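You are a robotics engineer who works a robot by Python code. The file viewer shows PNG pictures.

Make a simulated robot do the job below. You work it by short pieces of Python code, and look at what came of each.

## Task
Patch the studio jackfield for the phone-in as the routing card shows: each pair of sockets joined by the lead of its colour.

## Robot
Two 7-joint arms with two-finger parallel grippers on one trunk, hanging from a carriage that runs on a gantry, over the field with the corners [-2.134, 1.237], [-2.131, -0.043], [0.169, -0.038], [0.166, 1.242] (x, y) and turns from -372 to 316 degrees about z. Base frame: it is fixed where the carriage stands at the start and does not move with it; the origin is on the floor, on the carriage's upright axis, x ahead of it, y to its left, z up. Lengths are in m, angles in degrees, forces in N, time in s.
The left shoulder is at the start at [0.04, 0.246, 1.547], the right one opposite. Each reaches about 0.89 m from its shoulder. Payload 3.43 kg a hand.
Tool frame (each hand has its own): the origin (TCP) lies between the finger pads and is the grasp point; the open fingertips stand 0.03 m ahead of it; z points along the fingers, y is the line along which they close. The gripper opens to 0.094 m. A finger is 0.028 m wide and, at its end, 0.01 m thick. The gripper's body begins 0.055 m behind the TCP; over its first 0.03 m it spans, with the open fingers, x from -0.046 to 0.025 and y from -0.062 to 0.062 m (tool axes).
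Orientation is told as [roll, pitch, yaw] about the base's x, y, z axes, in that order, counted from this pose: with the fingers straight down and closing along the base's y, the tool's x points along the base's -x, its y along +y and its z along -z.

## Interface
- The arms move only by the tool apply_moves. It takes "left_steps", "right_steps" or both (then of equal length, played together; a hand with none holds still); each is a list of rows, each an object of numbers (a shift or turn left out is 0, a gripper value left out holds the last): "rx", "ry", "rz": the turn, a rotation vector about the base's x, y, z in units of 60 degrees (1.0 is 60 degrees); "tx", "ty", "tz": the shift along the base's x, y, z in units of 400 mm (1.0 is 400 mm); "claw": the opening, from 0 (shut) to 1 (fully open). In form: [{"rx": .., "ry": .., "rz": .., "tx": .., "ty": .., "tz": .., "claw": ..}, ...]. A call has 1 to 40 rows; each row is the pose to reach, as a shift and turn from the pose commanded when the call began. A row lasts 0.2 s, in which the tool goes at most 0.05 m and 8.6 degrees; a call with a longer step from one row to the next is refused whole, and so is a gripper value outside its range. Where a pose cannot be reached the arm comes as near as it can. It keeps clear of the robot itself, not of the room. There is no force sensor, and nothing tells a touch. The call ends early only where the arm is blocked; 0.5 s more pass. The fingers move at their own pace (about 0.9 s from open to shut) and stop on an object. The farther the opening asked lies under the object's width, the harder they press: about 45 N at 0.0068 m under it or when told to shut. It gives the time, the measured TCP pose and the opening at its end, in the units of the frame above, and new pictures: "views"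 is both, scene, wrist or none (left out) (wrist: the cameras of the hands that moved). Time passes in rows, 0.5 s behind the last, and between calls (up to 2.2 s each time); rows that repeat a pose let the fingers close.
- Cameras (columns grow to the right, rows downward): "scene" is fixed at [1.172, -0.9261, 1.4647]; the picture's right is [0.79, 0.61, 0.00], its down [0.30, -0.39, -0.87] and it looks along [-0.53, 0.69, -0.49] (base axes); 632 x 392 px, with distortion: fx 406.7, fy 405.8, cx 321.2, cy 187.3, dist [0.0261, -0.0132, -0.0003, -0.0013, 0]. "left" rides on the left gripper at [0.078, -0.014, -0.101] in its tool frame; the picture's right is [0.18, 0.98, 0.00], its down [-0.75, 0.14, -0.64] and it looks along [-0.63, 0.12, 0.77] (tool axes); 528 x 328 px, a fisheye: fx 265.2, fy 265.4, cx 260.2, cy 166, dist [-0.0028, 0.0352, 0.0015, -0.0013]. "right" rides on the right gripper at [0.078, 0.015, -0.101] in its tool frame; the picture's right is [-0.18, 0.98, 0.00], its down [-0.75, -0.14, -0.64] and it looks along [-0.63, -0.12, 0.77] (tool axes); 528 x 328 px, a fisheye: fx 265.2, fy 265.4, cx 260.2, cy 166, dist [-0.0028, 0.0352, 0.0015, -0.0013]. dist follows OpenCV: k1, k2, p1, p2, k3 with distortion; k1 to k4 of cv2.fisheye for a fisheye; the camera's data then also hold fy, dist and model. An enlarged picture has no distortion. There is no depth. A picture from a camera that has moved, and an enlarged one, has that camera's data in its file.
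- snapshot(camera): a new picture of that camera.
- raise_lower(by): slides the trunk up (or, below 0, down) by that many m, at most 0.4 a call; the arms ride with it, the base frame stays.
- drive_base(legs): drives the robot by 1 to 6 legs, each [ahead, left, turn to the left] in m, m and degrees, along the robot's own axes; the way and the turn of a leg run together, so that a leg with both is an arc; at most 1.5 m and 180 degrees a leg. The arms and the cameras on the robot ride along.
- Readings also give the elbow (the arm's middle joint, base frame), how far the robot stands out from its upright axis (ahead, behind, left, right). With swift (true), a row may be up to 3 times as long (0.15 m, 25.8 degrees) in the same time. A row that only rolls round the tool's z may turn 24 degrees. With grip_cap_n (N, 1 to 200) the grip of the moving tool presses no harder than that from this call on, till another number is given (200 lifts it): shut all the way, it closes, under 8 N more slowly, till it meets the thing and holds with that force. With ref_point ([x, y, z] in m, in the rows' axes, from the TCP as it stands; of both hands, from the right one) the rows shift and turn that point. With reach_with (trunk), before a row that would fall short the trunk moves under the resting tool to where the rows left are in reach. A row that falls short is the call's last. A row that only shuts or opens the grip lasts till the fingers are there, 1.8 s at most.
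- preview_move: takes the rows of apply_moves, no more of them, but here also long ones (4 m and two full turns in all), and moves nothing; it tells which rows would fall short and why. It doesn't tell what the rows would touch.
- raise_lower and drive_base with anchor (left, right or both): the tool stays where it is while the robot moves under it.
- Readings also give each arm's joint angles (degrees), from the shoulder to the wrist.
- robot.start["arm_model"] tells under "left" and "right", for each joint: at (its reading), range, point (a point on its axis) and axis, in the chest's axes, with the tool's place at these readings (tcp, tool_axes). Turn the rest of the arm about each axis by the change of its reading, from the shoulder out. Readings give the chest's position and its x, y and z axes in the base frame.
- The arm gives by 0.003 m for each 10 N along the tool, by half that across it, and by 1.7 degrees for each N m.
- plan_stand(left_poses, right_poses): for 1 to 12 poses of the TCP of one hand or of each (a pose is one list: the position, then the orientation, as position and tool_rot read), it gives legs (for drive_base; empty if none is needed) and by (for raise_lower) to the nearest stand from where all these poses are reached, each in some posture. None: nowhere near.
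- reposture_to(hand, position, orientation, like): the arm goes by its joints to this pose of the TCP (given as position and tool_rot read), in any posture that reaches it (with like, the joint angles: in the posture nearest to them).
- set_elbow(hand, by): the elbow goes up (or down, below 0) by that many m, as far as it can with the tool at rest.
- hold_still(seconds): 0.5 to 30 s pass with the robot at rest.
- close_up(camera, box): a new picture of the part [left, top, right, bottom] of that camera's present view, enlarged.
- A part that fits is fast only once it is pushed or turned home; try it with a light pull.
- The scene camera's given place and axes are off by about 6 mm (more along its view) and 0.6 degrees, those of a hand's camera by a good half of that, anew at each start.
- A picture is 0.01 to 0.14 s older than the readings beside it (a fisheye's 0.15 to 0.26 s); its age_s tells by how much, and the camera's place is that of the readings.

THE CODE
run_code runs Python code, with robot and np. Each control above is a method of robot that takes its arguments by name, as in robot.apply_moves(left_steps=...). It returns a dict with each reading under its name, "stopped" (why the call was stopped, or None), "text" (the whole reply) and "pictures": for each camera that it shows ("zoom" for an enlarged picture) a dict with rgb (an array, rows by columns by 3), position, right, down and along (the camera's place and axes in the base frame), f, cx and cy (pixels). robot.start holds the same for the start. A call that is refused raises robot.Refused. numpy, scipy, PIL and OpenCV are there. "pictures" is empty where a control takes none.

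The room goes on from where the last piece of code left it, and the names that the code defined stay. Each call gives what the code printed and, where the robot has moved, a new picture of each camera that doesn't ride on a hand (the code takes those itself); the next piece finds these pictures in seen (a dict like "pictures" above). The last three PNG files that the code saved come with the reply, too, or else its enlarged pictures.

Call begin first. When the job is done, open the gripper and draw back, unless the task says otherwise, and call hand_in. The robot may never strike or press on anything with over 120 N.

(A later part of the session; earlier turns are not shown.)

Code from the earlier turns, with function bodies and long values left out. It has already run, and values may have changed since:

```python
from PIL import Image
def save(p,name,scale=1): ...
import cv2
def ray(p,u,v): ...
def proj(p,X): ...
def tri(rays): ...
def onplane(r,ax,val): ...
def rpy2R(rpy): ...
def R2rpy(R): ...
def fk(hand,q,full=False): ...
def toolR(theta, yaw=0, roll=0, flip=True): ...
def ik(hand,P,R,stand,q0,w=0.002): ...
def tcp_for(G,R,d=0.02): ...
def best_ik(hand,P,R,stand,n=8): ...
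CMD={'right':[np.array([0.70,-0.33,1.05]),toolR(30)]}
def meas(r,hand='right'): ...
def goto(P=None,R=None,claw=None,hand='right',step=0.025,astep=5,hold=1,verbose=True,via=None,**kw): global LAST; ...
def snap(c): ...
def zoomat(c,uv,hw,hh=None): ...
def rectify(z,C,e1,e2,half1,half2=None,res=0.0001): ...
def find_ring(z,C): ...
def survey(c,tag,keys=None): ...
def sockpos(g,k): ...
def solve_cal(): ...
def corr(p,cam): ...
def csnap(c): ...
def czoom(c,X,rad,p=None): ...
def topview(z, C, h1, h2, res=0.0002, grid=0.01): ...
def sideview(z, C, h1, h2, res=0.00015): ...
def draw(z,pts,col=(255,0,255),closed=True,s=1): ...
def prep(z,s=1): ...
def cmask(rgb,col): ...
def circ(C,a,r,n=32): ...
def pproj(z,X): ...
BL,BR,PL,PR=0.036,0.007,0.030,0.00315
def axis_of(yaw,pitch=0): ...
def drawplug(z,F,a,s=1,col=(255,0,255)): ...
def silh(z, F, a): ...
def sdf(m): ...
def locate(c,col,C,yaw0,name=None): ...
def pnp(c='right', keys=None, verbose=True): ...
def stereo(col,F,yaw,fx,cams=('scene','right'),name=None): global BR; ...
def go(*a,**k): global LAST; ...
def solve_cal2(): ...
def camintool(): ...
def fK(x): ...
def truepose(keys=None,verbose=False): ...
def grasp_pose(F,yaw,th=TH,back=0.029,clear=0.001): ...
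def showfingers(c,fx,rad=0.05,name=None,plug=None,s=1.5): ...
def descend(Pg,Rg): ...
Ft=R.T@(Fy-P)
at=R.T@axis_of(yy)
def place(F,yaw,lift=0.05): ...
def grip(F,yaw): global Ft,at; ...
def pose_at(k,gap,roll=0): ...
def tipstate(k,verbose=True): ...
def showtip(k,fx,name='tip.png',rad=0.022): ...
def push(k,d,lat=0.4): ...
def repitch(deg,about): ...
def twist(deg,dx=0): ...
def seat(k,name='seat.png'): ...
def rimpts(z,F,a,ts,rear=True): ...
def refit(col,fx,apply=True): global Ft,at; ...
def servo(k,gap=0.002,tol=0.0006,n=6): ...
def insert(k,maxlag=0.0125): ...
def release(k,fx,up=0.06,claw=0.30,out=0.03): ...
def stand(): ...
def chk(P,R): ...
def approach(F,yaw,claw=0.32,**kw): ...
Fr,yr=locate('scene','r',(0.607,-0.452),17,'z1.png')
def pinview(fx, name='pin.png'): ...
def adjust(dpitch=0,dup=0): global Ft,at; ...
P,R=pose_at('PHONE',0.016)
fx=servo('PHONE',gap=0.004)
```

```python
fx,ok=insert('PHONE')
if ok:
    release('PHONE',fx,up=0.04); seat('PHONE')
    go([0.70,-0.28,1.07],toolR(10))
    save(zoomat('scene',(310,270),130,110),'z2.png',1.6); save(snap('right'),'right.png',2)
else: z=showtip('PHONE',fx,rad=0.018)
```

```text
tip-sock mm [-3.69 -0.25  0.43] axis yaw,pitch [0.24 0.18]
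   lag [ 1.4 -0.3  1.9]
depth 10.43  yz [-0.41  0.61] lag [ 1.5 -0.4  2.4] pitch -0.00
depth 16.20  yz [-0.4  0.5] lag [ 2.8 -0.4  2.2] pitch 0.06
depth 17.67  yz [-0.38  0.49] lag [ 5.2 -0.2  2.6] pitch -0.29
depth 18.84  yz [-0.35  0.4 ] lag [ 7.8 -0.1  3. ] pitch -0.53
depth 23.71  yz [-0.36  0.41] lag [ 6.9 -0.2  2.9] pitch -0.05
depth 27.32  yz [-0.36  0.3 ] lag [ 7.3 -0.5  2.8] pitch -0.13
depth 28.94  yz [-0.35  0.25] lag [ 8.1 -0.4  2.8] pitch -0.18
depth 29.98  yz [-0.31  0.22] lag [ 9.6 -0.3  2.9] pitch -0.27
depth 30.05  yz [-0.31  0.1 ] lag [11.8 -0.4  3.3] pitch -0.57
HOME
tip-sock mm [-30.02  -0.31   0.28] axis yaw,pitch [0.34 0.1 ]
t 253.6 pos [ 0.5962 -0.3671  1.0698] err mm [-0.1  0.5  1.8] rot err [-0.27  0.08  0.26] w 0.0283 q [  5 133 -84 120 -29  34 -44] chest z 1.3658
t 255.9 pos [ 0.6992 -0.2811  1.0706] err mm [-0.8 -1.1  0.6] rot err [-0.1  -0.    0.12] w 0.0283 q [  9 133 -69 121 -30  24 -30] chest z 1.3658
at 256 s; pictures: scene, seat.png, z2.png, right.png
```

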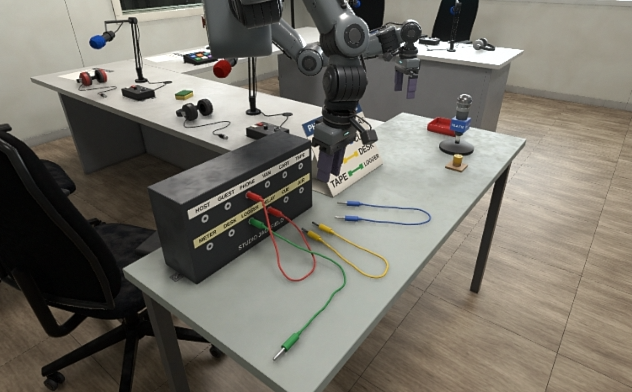

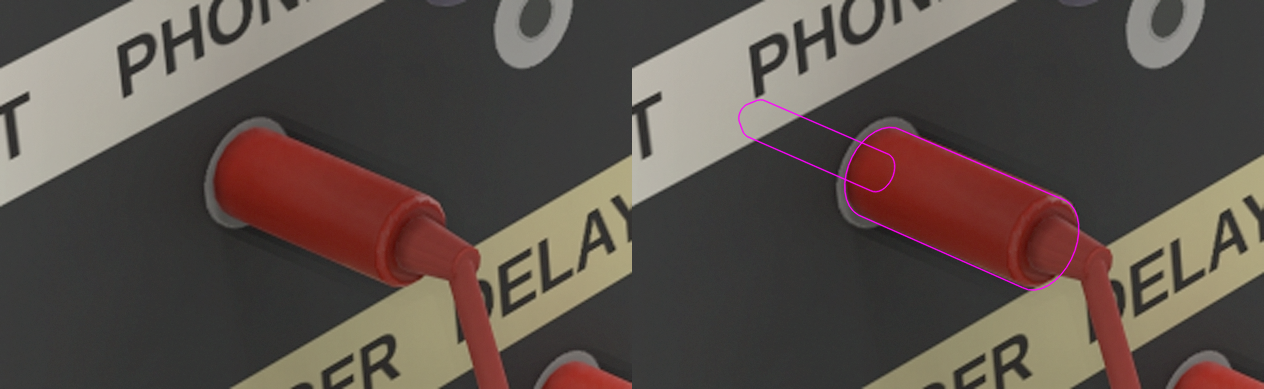

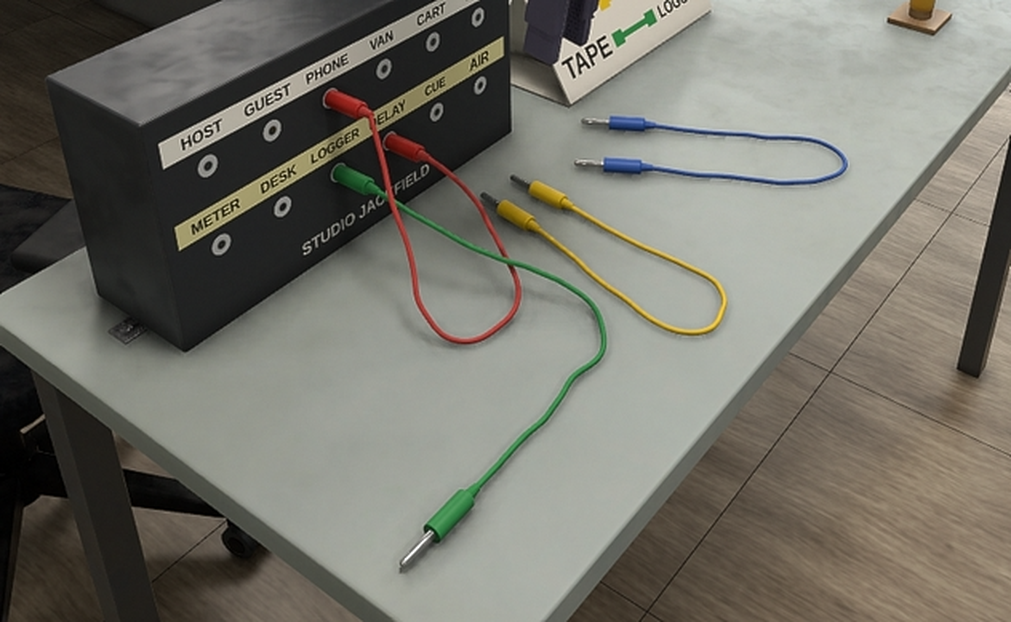

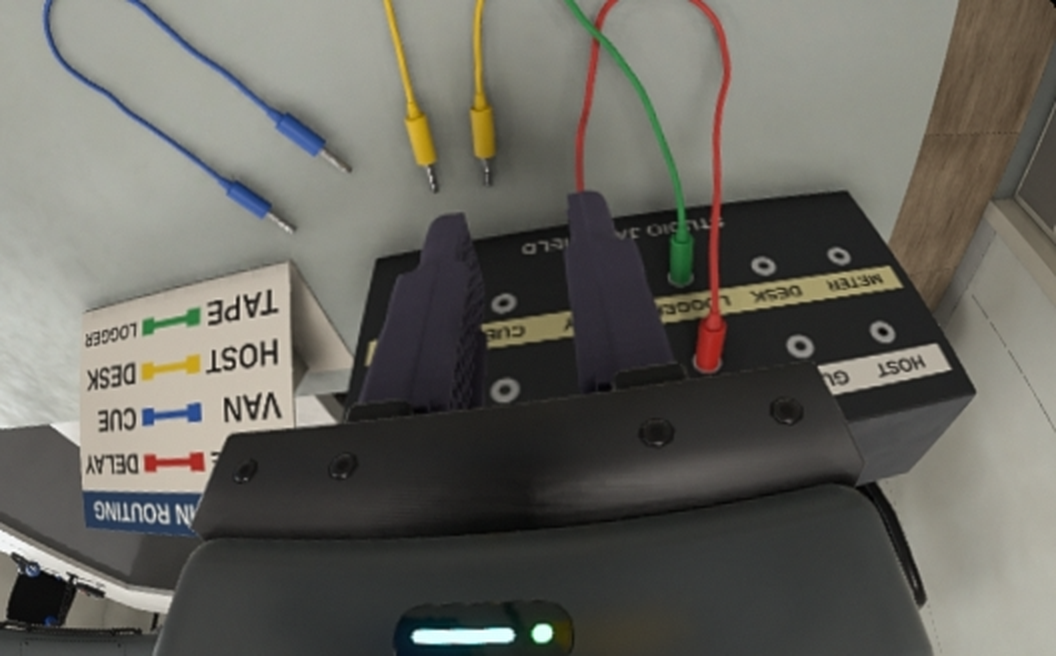

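```python
Fy,yy=locate('scene','y',(0.624,-0.247),-4,'z1.png')
fx=approach(Fy,yy,claw=0.30)
```

```text
scene y centre [ 623.5 -247. ] yaw -7.9 front [ 0.6057 -0.2446  0.8291] res 0.35
t 258.8 pos [ 0.6443 -0.2521  0.9072] err mm [-0.6 -2.1  1.9] rot err [-0.13  0.32  0.11] w 0.0283 q [  0 102 -64 103 -38  25 -26] chest z 1.3658
true-goal [-1.5 -0.   8.1] true-cmd [-1.5 -0.   2.1]
true-goal [ 0.5 -0.7  1.2] true-cmd [-0.6 -0.7  3.4]
true-goal [ 0.5 -0.8 -0.7] true-cmd [-0.2 -1.3  2.7]
at 263 s; pictures: scene, z1.png, scene.png, right.png
```

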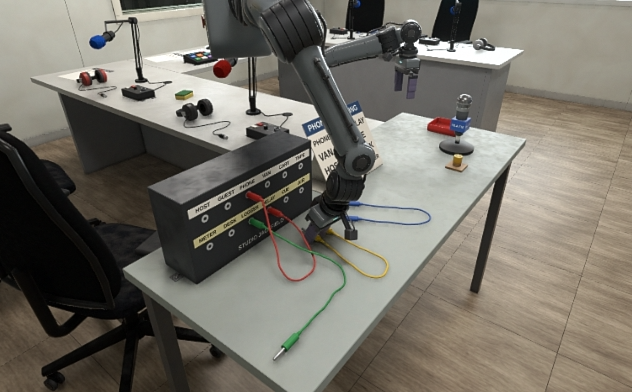

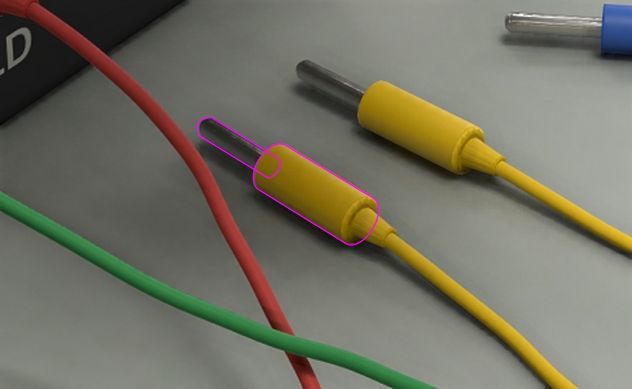

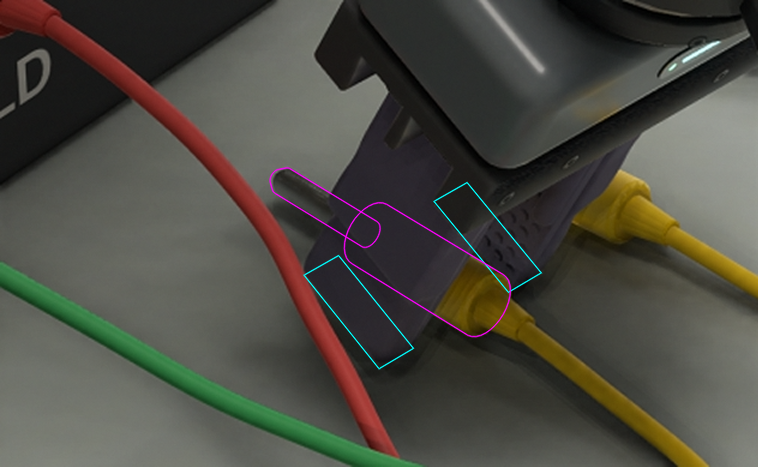

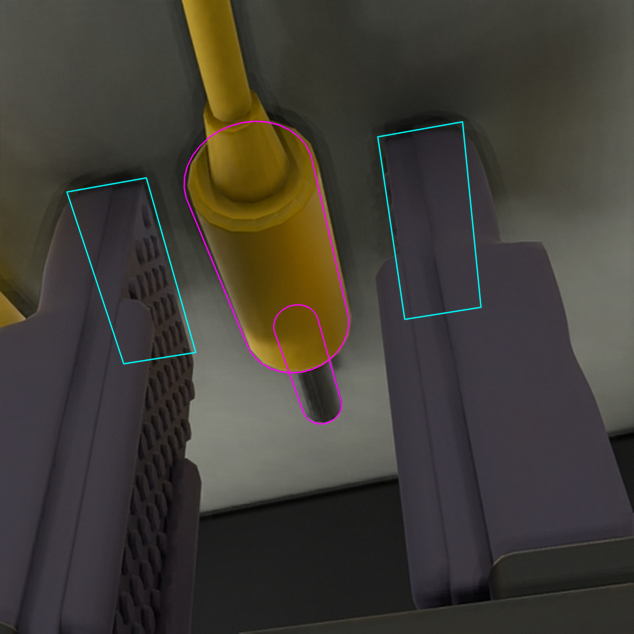

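```python
grip(Fy,yy)
def pose_front(F,yaw=0,roll=0):
    th=np.degrees(np.arctan2(at[2],-at[0])); R=toolR(th,yaw=yaw,roll=roll); return np.array(F)-R@Ft,R
go(*pose_front([0.63,-0.25,0.93],-4),step=0.015)
go(*pose_front([0.655,-0.45,0.945],0),step=0.015)
save(zoomat('scene',(310,270),130,110),'z2.png',1.6); save(snap('right'),'right.png',2)
```

```text
t 264.5 pos [ 0.6379 -0.2498  0.853 ] err mm [ 0.2 -1.4  1. ] rot err [ 0.16 -0.12  0.23] w 0.0132 q [ -1  93 -64  96 -38  22 -29] chest z 1.3658
in hand [-0.0173  0.0006  0.038 ] [-0.8831 -0.005   0.4692]
t 267.1 pos [ 0.6632 -0.2516  0.9558] err mm [0.2 0.7 0.3] rot err [ 0.01  0.12 -0.1 ] w 0.0132 q [  2 108 -61 106 -42  29 -29] chest z 1.3658
t 271.1 pos [ 0.6865 -0.4516  0.9706] err mm [-1.6 -1.6  0.1] rot err [ 0.   -0.08  0.1 ] w 0.0132 q [ -4 110 -82  85 -26  45 -49] chest z 1.3658
at 272 s; pictures: scene, z2.png, right.png
```

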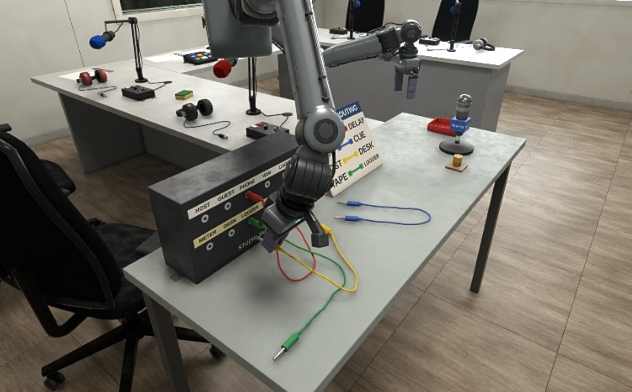

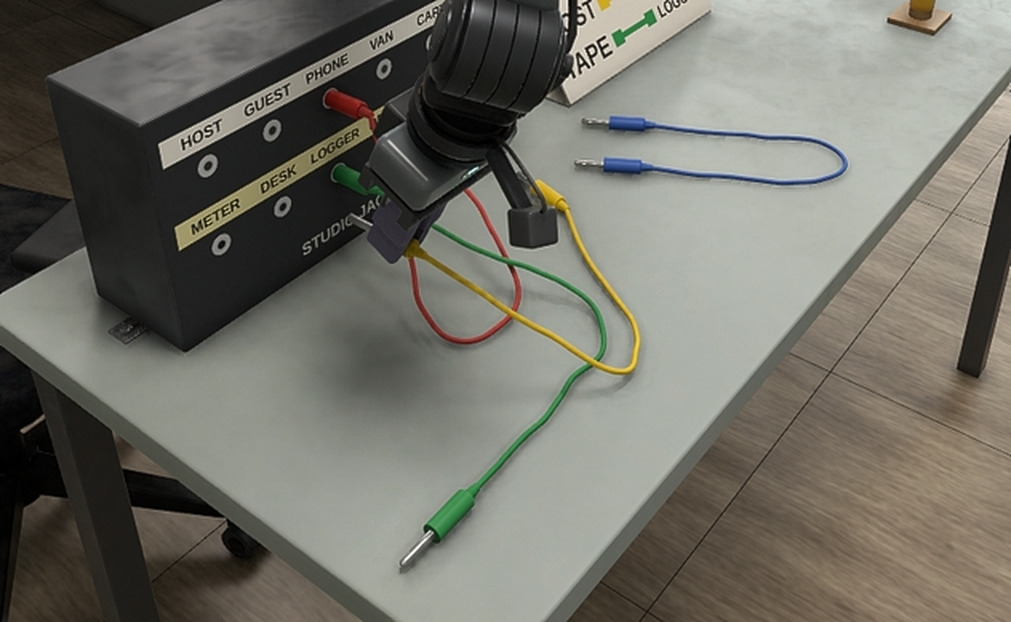

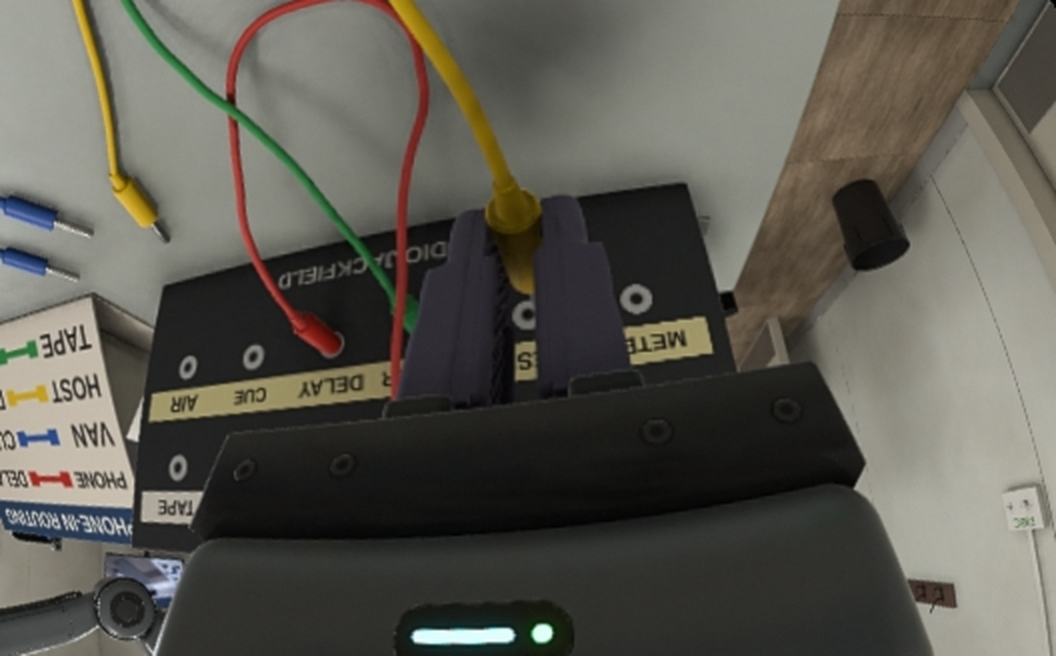

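```python
P,R=pose_at('DESK',0.03,roll=12); go(P+[0,-0.015,0],R,step=0.015)
go(*pose_at('DESK',0.016,roll=12),step=0.008)
T,a,fx=tipstate('DESK'); pnp(); refit('y',fx,apply=False); pinview(fx); showfingers('right',fx,rad=0.04,plug=(fx.P+fx.R@Ft,fx.R@at),s=1.5)
save(snap('right'),'z2.png',2)
```

```text
t 273.1 pos [ 0.6169 -0.4494  0.9267] err mm [-0.7  2.4  0.2] rot err [-0.31  0.15  0.17] w 0.0132 q [   4  105 -102   88   -4   46  -47] chest z 1.3658
t 274.5 pos [ 0.6031 -0.4356  0.9289] err mm [-0.5  1.3  2.4] rot err [-0.39  0.04  0.22] w 0.0132 q [   3  106 -101   92   -4   42  -47] chest z 1.3658
tip-sock mm [16.46  1.83  3.54] axis yaw,pitch [0.21 0.16]
pnp ['METER', 'CUE', 'AIR', 'CART', 'TAPE'] [ 1.04  1.43 -0.42] [-0.01 -0.02 -0.09] rms 0.18
refit fwd,side,up mm, pitch [-0.98  0.04  0.15  1.05] res [-0.2 -0.2  0.  -0.1  0.  -0.1  0.   0.  -0.3 -0.2 -0.3 -0.2 -0.2  0.   0.3 -0.3  0.   0.1  0.1 -0.1  0.   0.1 -0.1]
across dir [-0.0009  0.7494  0.6621]  25 px = 1 mm
  edges mm up [np.float64(3.24), np.float64(-2.8)]
  edges mm up [np.float64(2.64), np.float64(-2.76)]
  edges mm up [np.float64(4.96), np.float64(-3.04)]
at 275 s; pictures: scene, pin.png, right.png, z2.png
```

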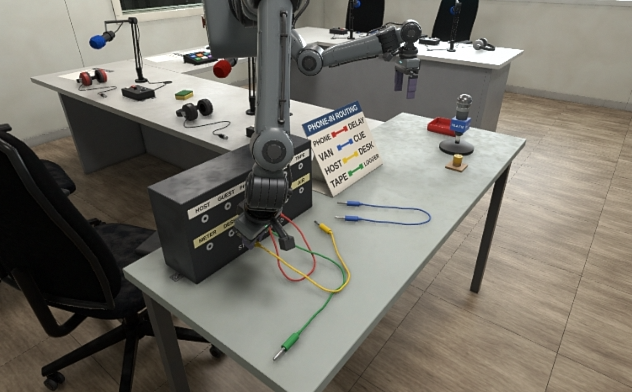

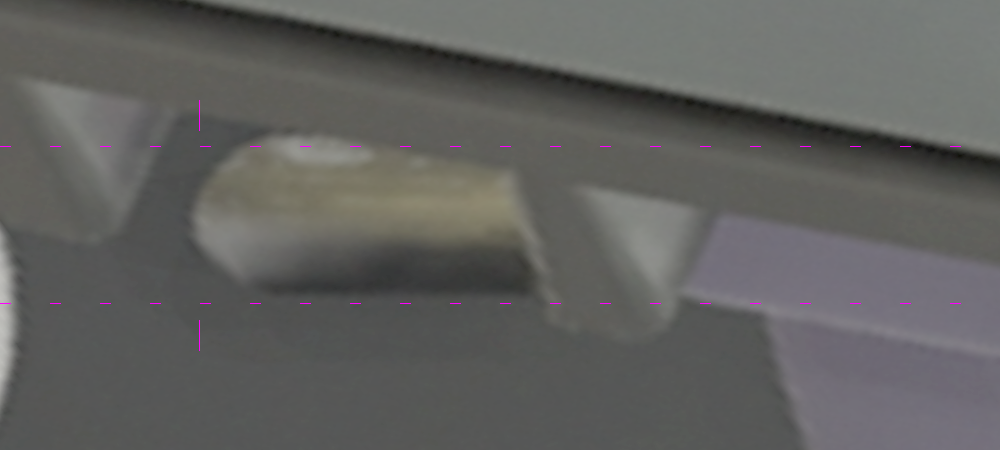

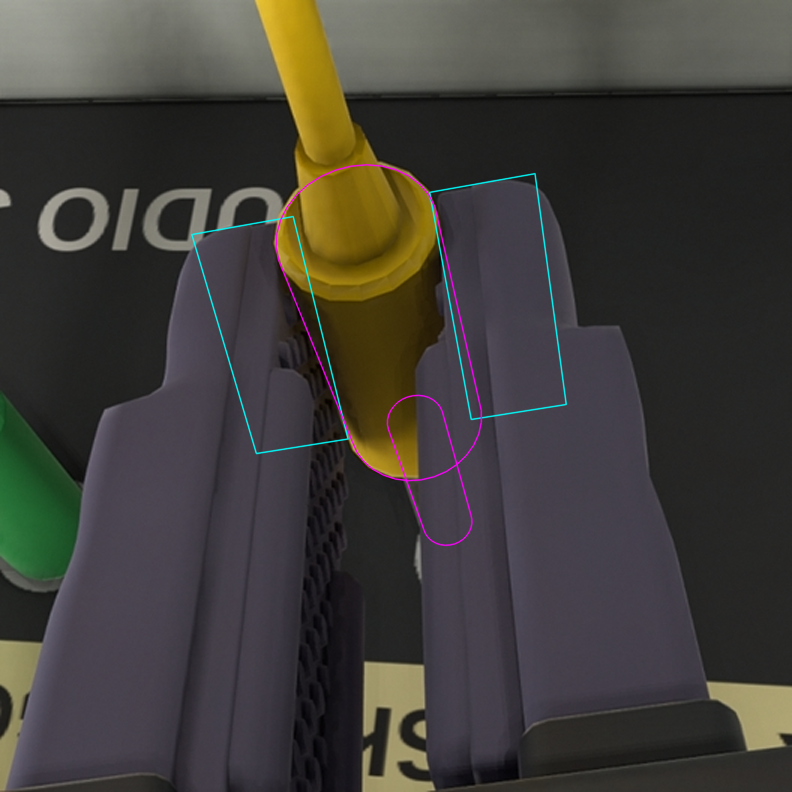

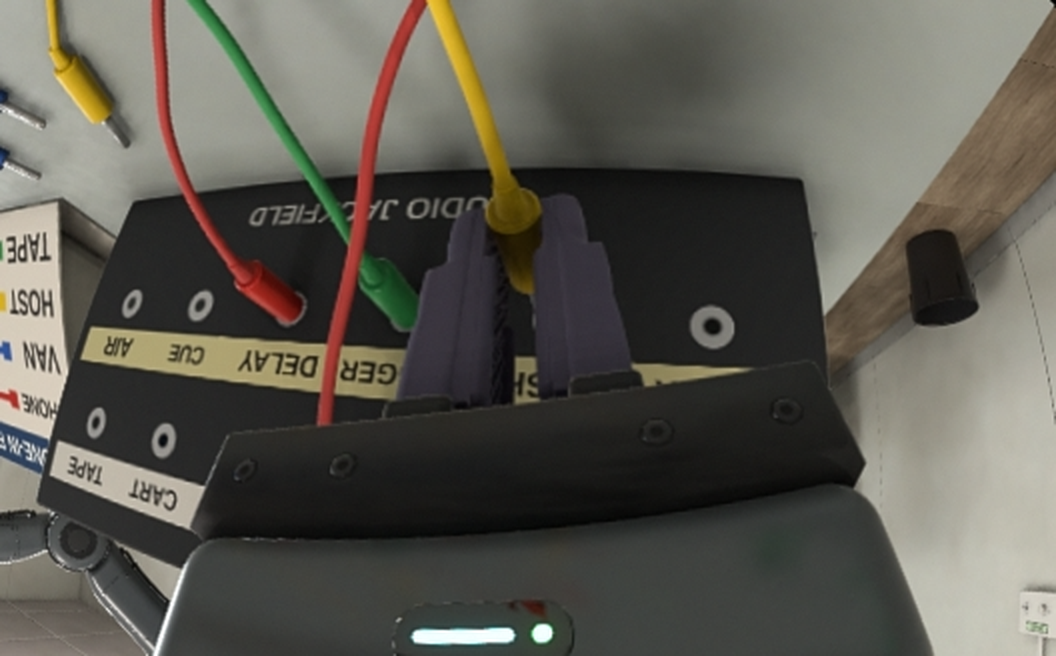

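```python
adjust(0.5,0.1)
P,R=pose_at('DESK',0.012,roll=12); go(P+[0,-0.0012,-0.003],R,step=0.005)
fx=servo('DESK',gap=0.004); z=showtip('DESK',fx,rad=0.018)
fx,ok=insert('DESK')
z=showtip('DESK',fx,rad=0.03,name='z1.png'); save(snap('right'),'z2.png',2)
```

```text
t 275.7 pos [ 0.6    -0.4365  0.925 ] err mm [0.6 1.5 1.5] rot err [0.09 0.18 0.19] w 0.0132 q [   4  106 -102   92   -3   42  -47] chest z 1.3658
tip-sock mm [12.87  0.34 -0.12] axis yaw,pitch [0.31 0.24]
tip-sock mm [ 5.7 -0.3 -0.4] axis yaw,pitch [0.31 0.25]
tip-sock mm [ 4.16 -0.4   0.06] axis yaw,pitch [0.38 0.26]
tip-sock mm [-6.03 -0.54  0.29] axis yaw,pitch [0.38 0.34]
   lag [-0.2  0.9  2.6]
depth 10.54  yz [-0.66  0.28] lag [2.1 0.3 3. ] pitch -0.15
depth 17.12  yz [-0.63  0.3 ] lag [2.6 0.4 3. ] pitch -0.12
depth 18.18  yz [-0.65  0.3 ] lag [5.4 0.4 3.3] pitch -0.38
depth 19.75  yz [-0.65  0.3 ] lag [7.7 0.3 3.5] pitch -0.35
depth 24.19  yz [-0.62  0.24] lag [7.2 0.4 3.7] pitch -0.33
depth 27.73  yz [-0.63  0.35] lag [7.7 0.6 3.5] pitch 0.16
depth 30.49  yz [-0.64  0.3 ] lag [7.4 0.6 3.7] pitch -0.06
depth 30.51  yz [-0.63  0.16] lag [9.7 0.6 4. ] pitch -0.40
HOME
at 291 s; pictures: scene, tip.png, z1.png, z2.png
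```

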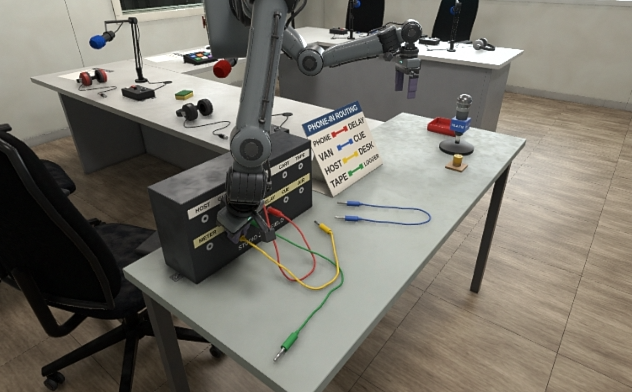

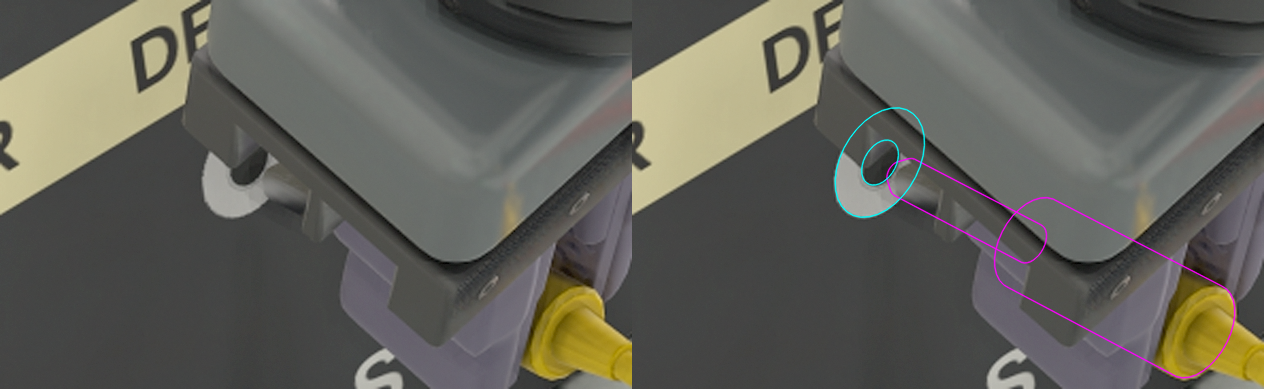

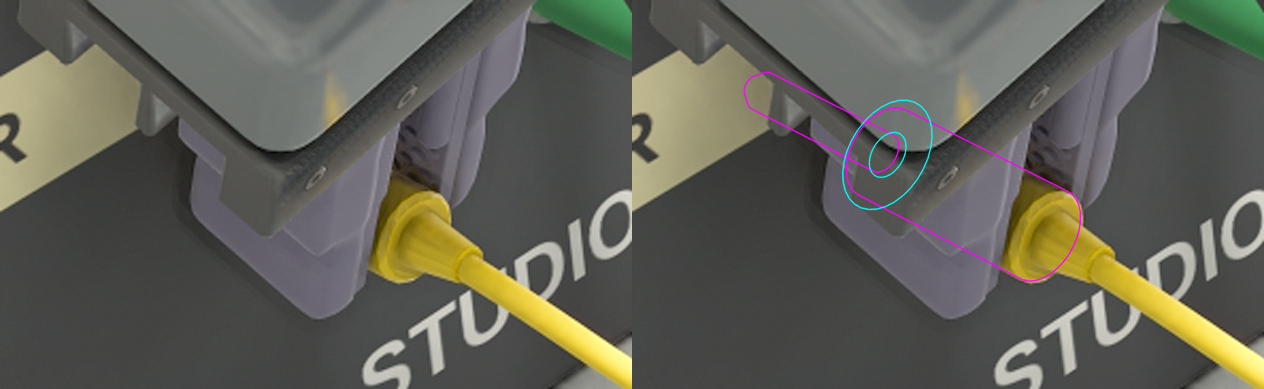

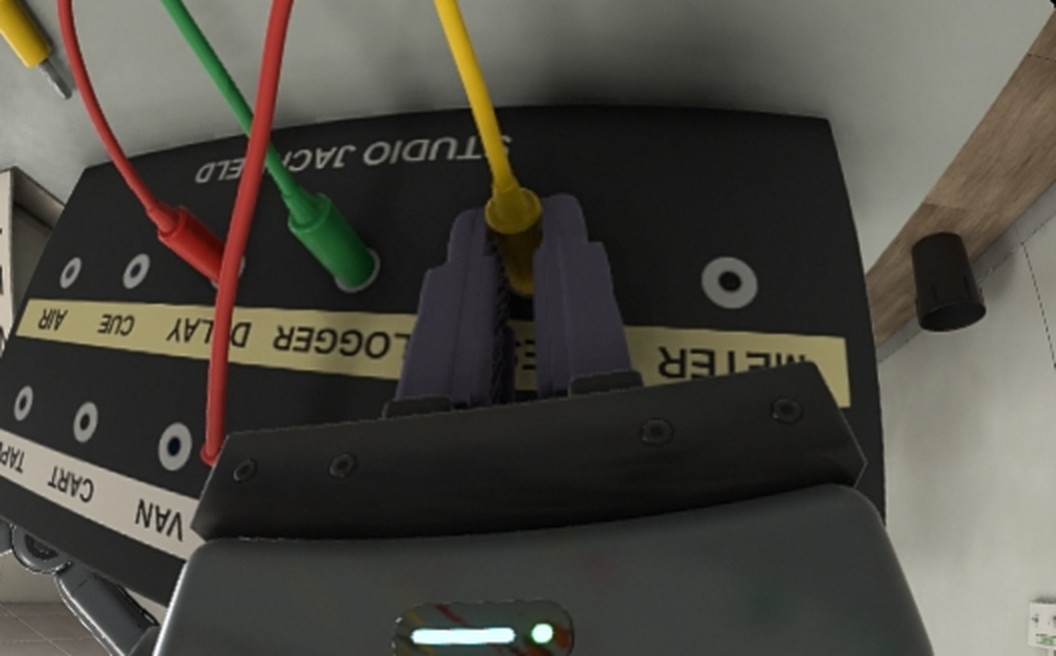

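```python
release('DESK',fx,up=0.08,out=0.04); seat('DESK')
go([0.70,-0.28,1.07],toolR(10))
save(zoomat('scene',(310,270),130,110),'z2.png',1.6); save(snap('right'),'right.png',2)
```

```text
tip-sock mm [-30.45  -0.52   0.2 ] axis yaw,pitch [ 0.15 -0.32]
t 297.3 pos [ 0.6071 -0.4432  1.0302] err mm [-1.2  0.1  0.5] rot err [0.09 0.18 0.09] w 0.0281 q [   0  121 -100  101   -5   48  -50] chest z 1.3671
t 299.9 pos [ 0.7016 -0.2805  1.0725] err mm [ 1.6 -0.5  2.5] rot err [ 0.   0.1 -0.3] w 0.0281 q [ -1 135 -67 121 -20  25 -26] chest z 1.3671
at 300 s; pictures: scene, seat.png, z2.png, right.png
```

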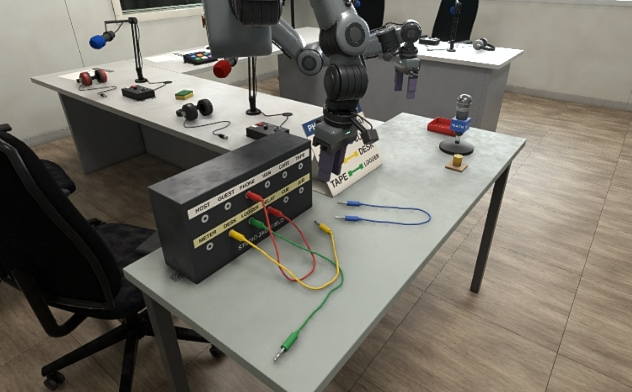

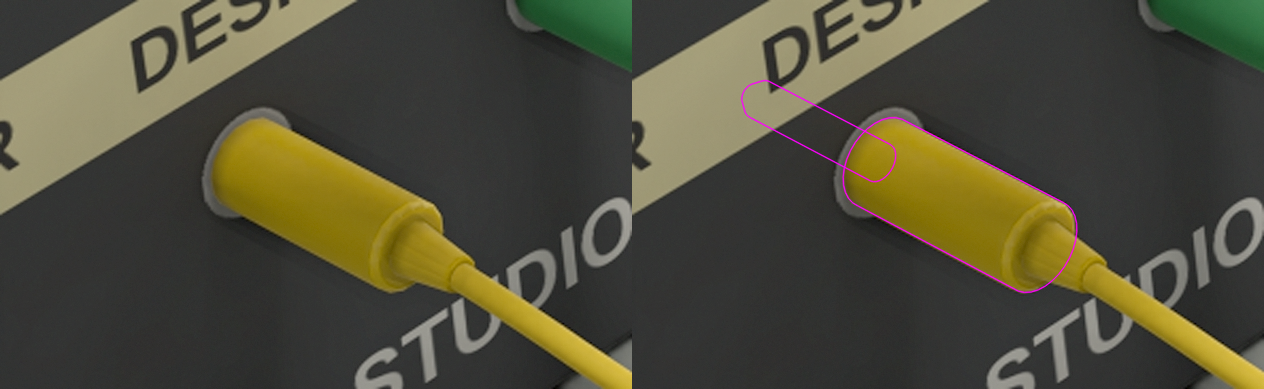

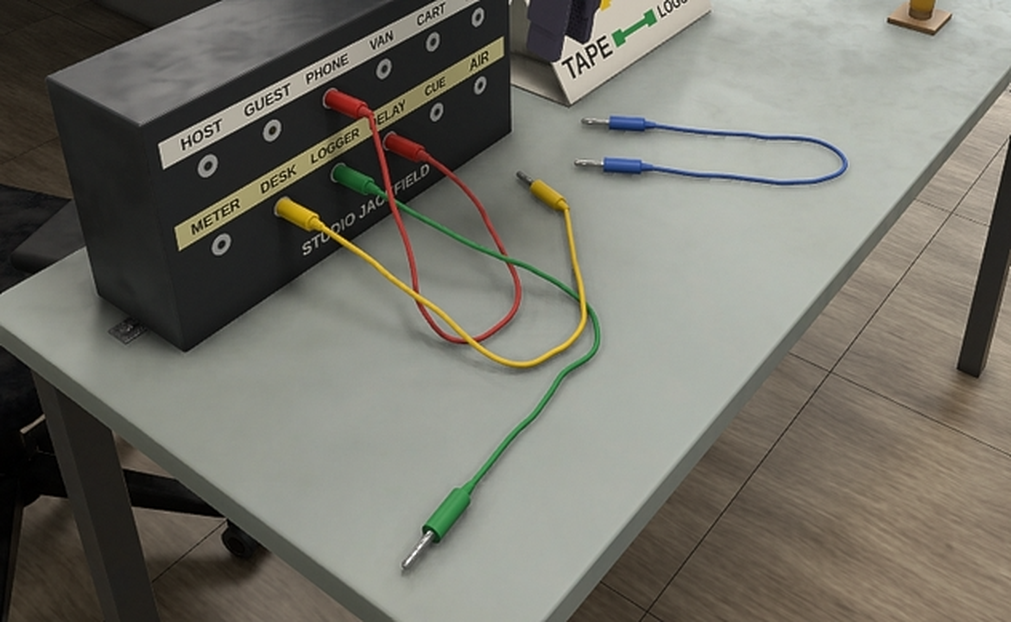

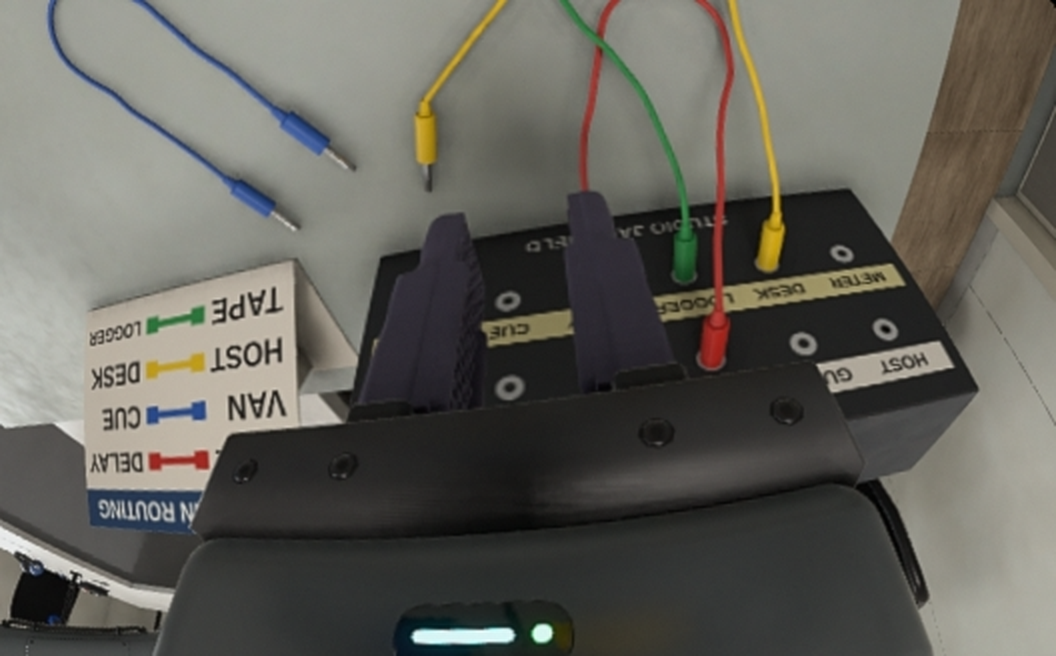

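```python
Fy,yy=locate('scene','y',(0.627,-0.203),-15,'z1.png')
fx=approach(Fy,yy,claw=0.32)
```

```text
scene y centre [ 627.3 -204.5] yaw -17.1 front [ 0.6101 -0.1992  0.8291] res 0.5
t 302.6 pos [ 0.6448 -0.2149  0.9059] err mm [-3.1 -4.1  0.6] rot err [ 0.08 -0.03  0.11] w 0.03 q [ -9 102 -55 105 -31  25 -13] chest z 1.3672
true-goal [-0.6  0.9  6.4] true-cmd [-0.6  0.9  0.4]
true-goal [ 0.1  0.2 -1.3] true-cmd [-0.3  0.8 -0.9]
true-goal [ 0.2 -0.1  1.8] true-cmd [-0.1  0.7  0.9]
true-goal [ 0.6 -1.  -0.6] true-cmd [ 0.4 -0.2  0.2]
at 308 s; pictures: scene, z1.png, scene.png, right.png
```

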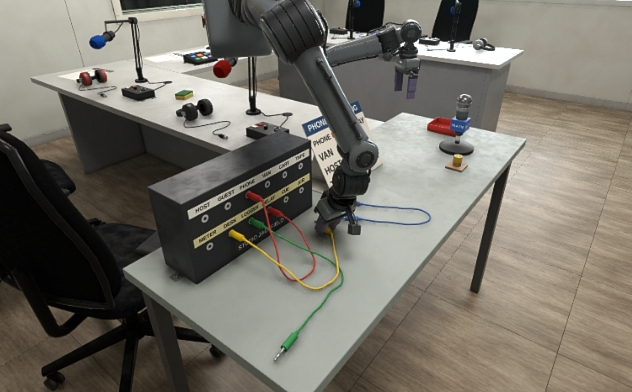

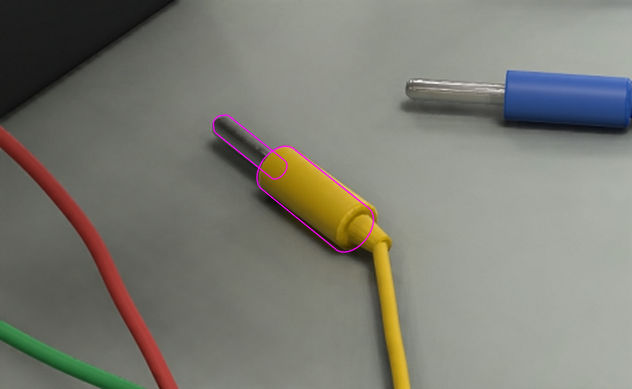

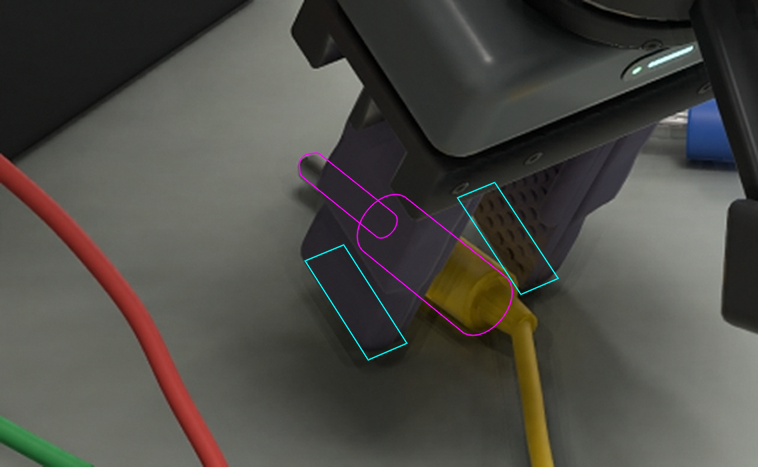

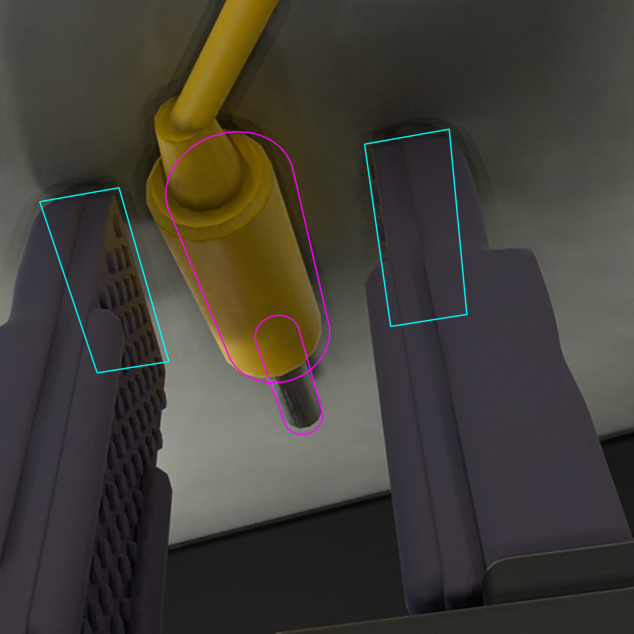

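```python
Fy2,yy2=locate('right','y',Fy-axis_of(yy)*BL/2,yy)
Pn,Rn=grasp_pose(Fy2,yy2); Po,Ro=grasp_pose(Fy,yy); d=Pn-Po; print(d)
go(CMD['right'][0]+d*[1,1,0],Rn)
grip(Fy2,yy2)
go(*pose_front([0.64,-0.22,0.94],-8),step=0.015)
go(*pose_front([0.66,-0.33,1.01],0),step=0.015)
go(*pose_front([0.65,-0.50,1.0],0),step=0.015)
save(zoomat('scene',(310,270),130,110),'z2.png',1.6); save(snap('right'),'right.png',2)
```

```text
right y centre [ 631.3 -204.8] yaw -17.4 front [ 0.6141 -0.1994  0.8291] res 0.77
[ 0.004  -0.0004  0.    ]
t 308.6 pos [ 0.6448 -0.2081  0.8541] err mm [ 0.3  1.5 -0.4] rot err [ 0.08 -0.03  0.05] w 0.03 q [-10  92 -52  97 -36  22 -17] chest z 1.3672
t 310.7 pos [ 0.6447 -0.2082  0.8541] err mm [ 0.2  1.4 -0.4] rot err [ 0.08 -0.03  0.05] w 0.0134 q [-10  92 -52  97 -36  22 -17] chest z 1.3672
in hand [-0.0159 -0.0001  0.0376] [-0.8827  0.0021  0.47  ]
t 313.3 pos [ 0.6718 -0.2221  0.9665] err mm [0.4 2.3 0.8] rot err [-0.08  0.08  0.15] w 0.0134 q [ -7 110 -52 107 -38  31 -21] chest z 1.3671
t 316.2 pos [ 0.6919 -0.3299  1.0362] err mm [0.2 0.1 0.5] rot err [-0.09 -0.03  0.05] w 0.0134 q [ -7 123 -66 104 -32  42 -38] chest z 1.3672
t 319.4 pos [ 0.6818 -0.498   1.024 ] err mm [ 0.1  2.  -1.7] rot err [ 0.    0.07 -0.  ] w 0.0134 q [ -6 115 -90  84 -19  52 -51] chest z 1.3672
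at 320 s; pictures: scene, z2.png, right.png
```

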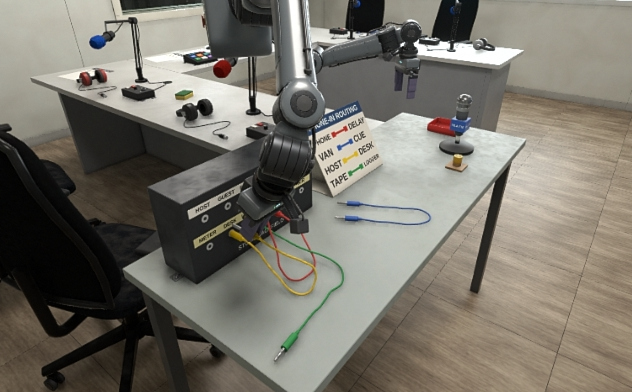

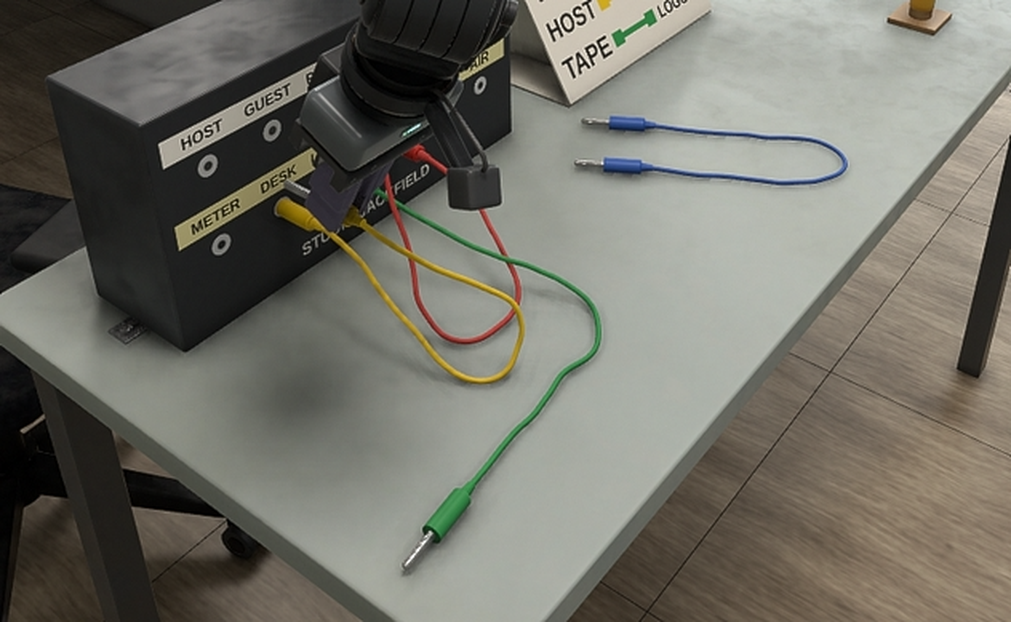

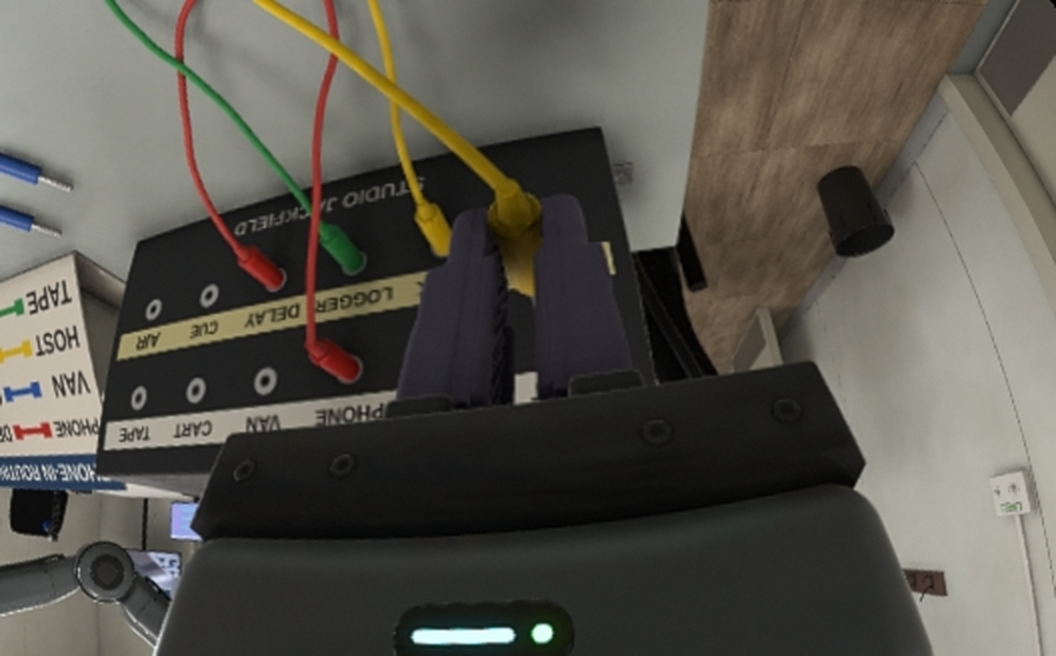

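```python
go(*pose_at('HOST',0.02),step=0.015)
T,a,fx=tipstate('HOST'); pnp(); refit('y',fx,apply=False); pinview(fx); showfingers('right',fx,rad=0.04,plug=(fx.P+fx.R@Ft,fx.R@at),s=1.5); z=showtip('HOST',fx,rad=0.03)
```

```text
t 321.8 pos [ 0.6082 -0.4933  1.0008] err mm [ 1.9  2.  -1.2] rot err [-0.09  0.07 -0.13] w 0.0134 q [ -1 116 -99  96 -12  41 -49] chest z 1.3672
tip-sock mm [21.98  2.76  1.2 ] axis yaw,pitch [-0.02  0.06]
pnp ['CUE', 'AIR', 'VAN', 'CART', 'TAPE'] [-0.01  1.36  0.69] [-0.03 -0.06  0.  ] rms 0.23
refit fwd,side,up mm, pitch [ 3.54 -0.02 -0.86  1.59] res [-0.   0.  -0.1 -0.  -0.   0.2  0.3 -0.  -0.2 -0.3  0.  -0.1 -0.  -0.2  0.3 -0.2 -0.3 -0.1 -0.2 -3.1 -2.8 -2.6 -2.5]
across dir [0.001  0.7498 0.6616]  25 px = 1 mm
  edges mm up [np.float64(2.6), np.float64(-3.08)]
  edges mm up [np.float64(2.72), np.float64(-3.08)]
  edges mm up [np.float64(2.72), np.float64(-3.6)]
at 322 s; pictures: scene, pin.png, right.png, tip.png
```

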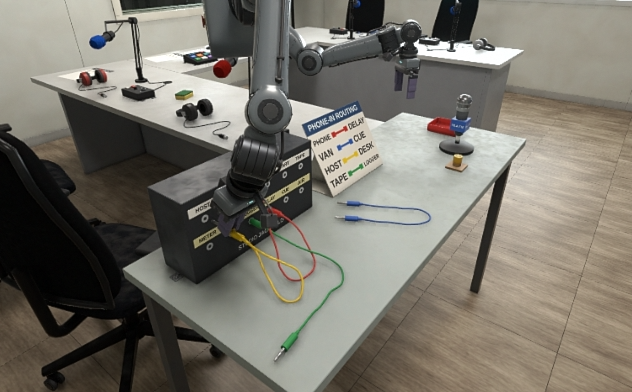

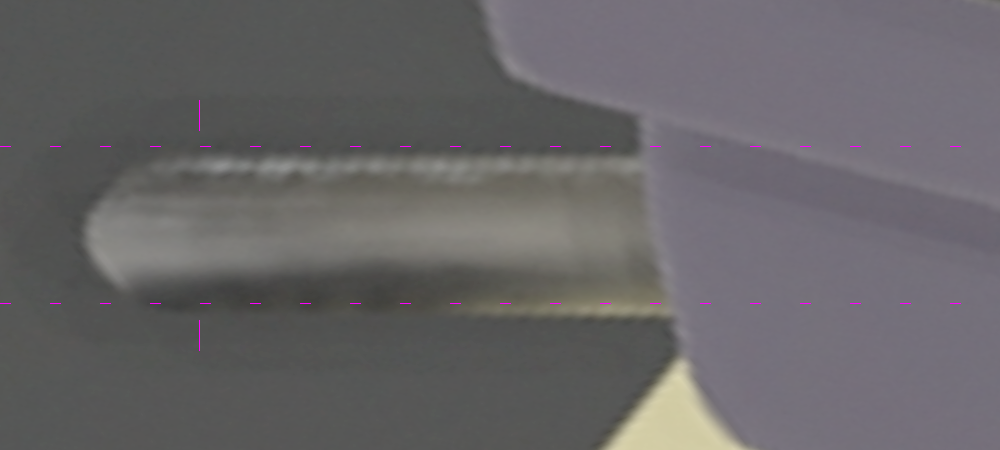

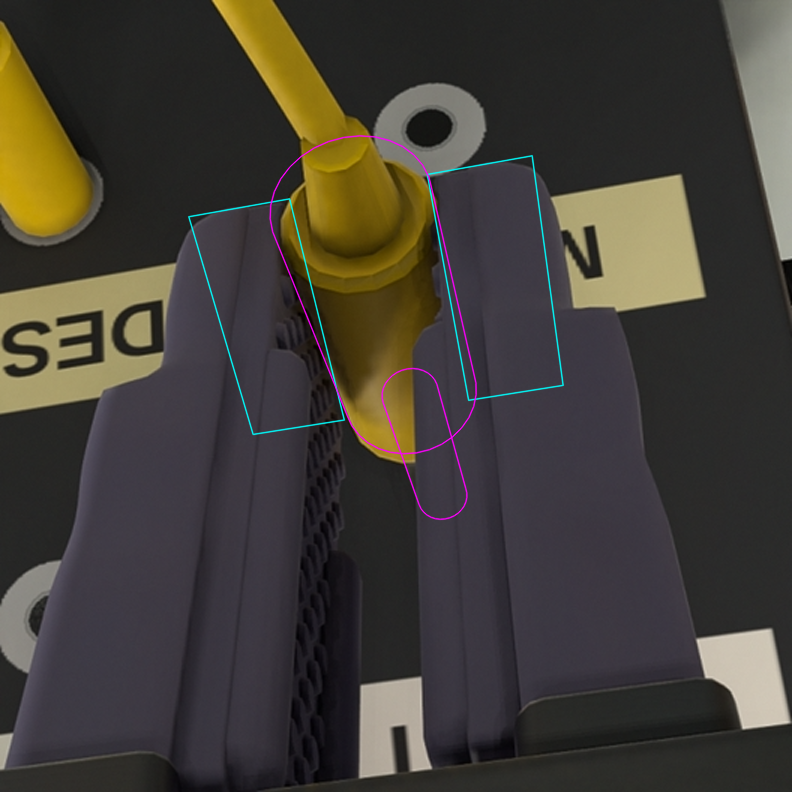

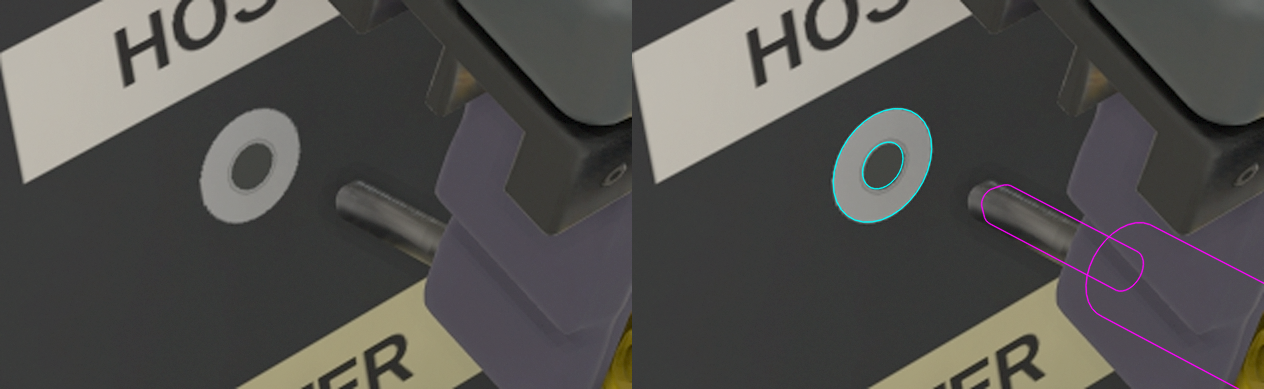

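```python
Ft=Ft+at*0.0041; adjust(0.6,-1.1)
P,R=pose_at('HOST',0.014); go(P+[-0.001,-0.002,-0.001],R,step=0.005)
T,a,fx=tipstate('HOST'); pnp(); pinview(fx)
fx=servo('HOST',gap=0.004); pnp(); z=showtip('HOST',fx,rad=0.018); showfingers('right',fx,rad=0.04,plug=(fx.P+fx.R@Ft,fx.R@at),s=1.5)
```

```text
t 322.9 pos [ 0.6044 -0.4966  1.0025] err mm [1.3 0.7 0.3] rot err [ 0.18  0.27 -0.07] w 0.0134 q [  -1  116 -100   96  -11   40  -49] chest z 1.3672
tip-sock mm [15.04  0.71  0.14] axis yaw,pitch [0.04 0.27]
pnp ['CUE', 'AIR', 'VAN', 'CART', 'TAPE'] [ 0.11  0.62 -0.07] [0.05 0.05 0.04] rms 0.14
across dir [0.0026 0.7532 0.6578]  25 px = 1 mm
  edges mm up [np.float64(2.48), np.float64(-3.08)]
  edges mm up [np.float64(3.2), np.float64(-3.04)]
  edges mm up [np.float64(3.2), np.float64(-3.04)]
tip-sock mm [15.04  0.71  0.14] axis yaw,pitch [0.04 0.27]
tip-sock mm [5.19 0.03 0.4 ] axis yaw,pitch [0.02 0.29]
pnp ['METER', 'CUE', 'AIR', 'VAN', 'CART', 'TAPE'] [-0.72  1.29  0.58] [ 0.06 -0.03 -0.05] rms 0.21
at 325 s; pictures: scene, pin.png, tip.png, right.png
```

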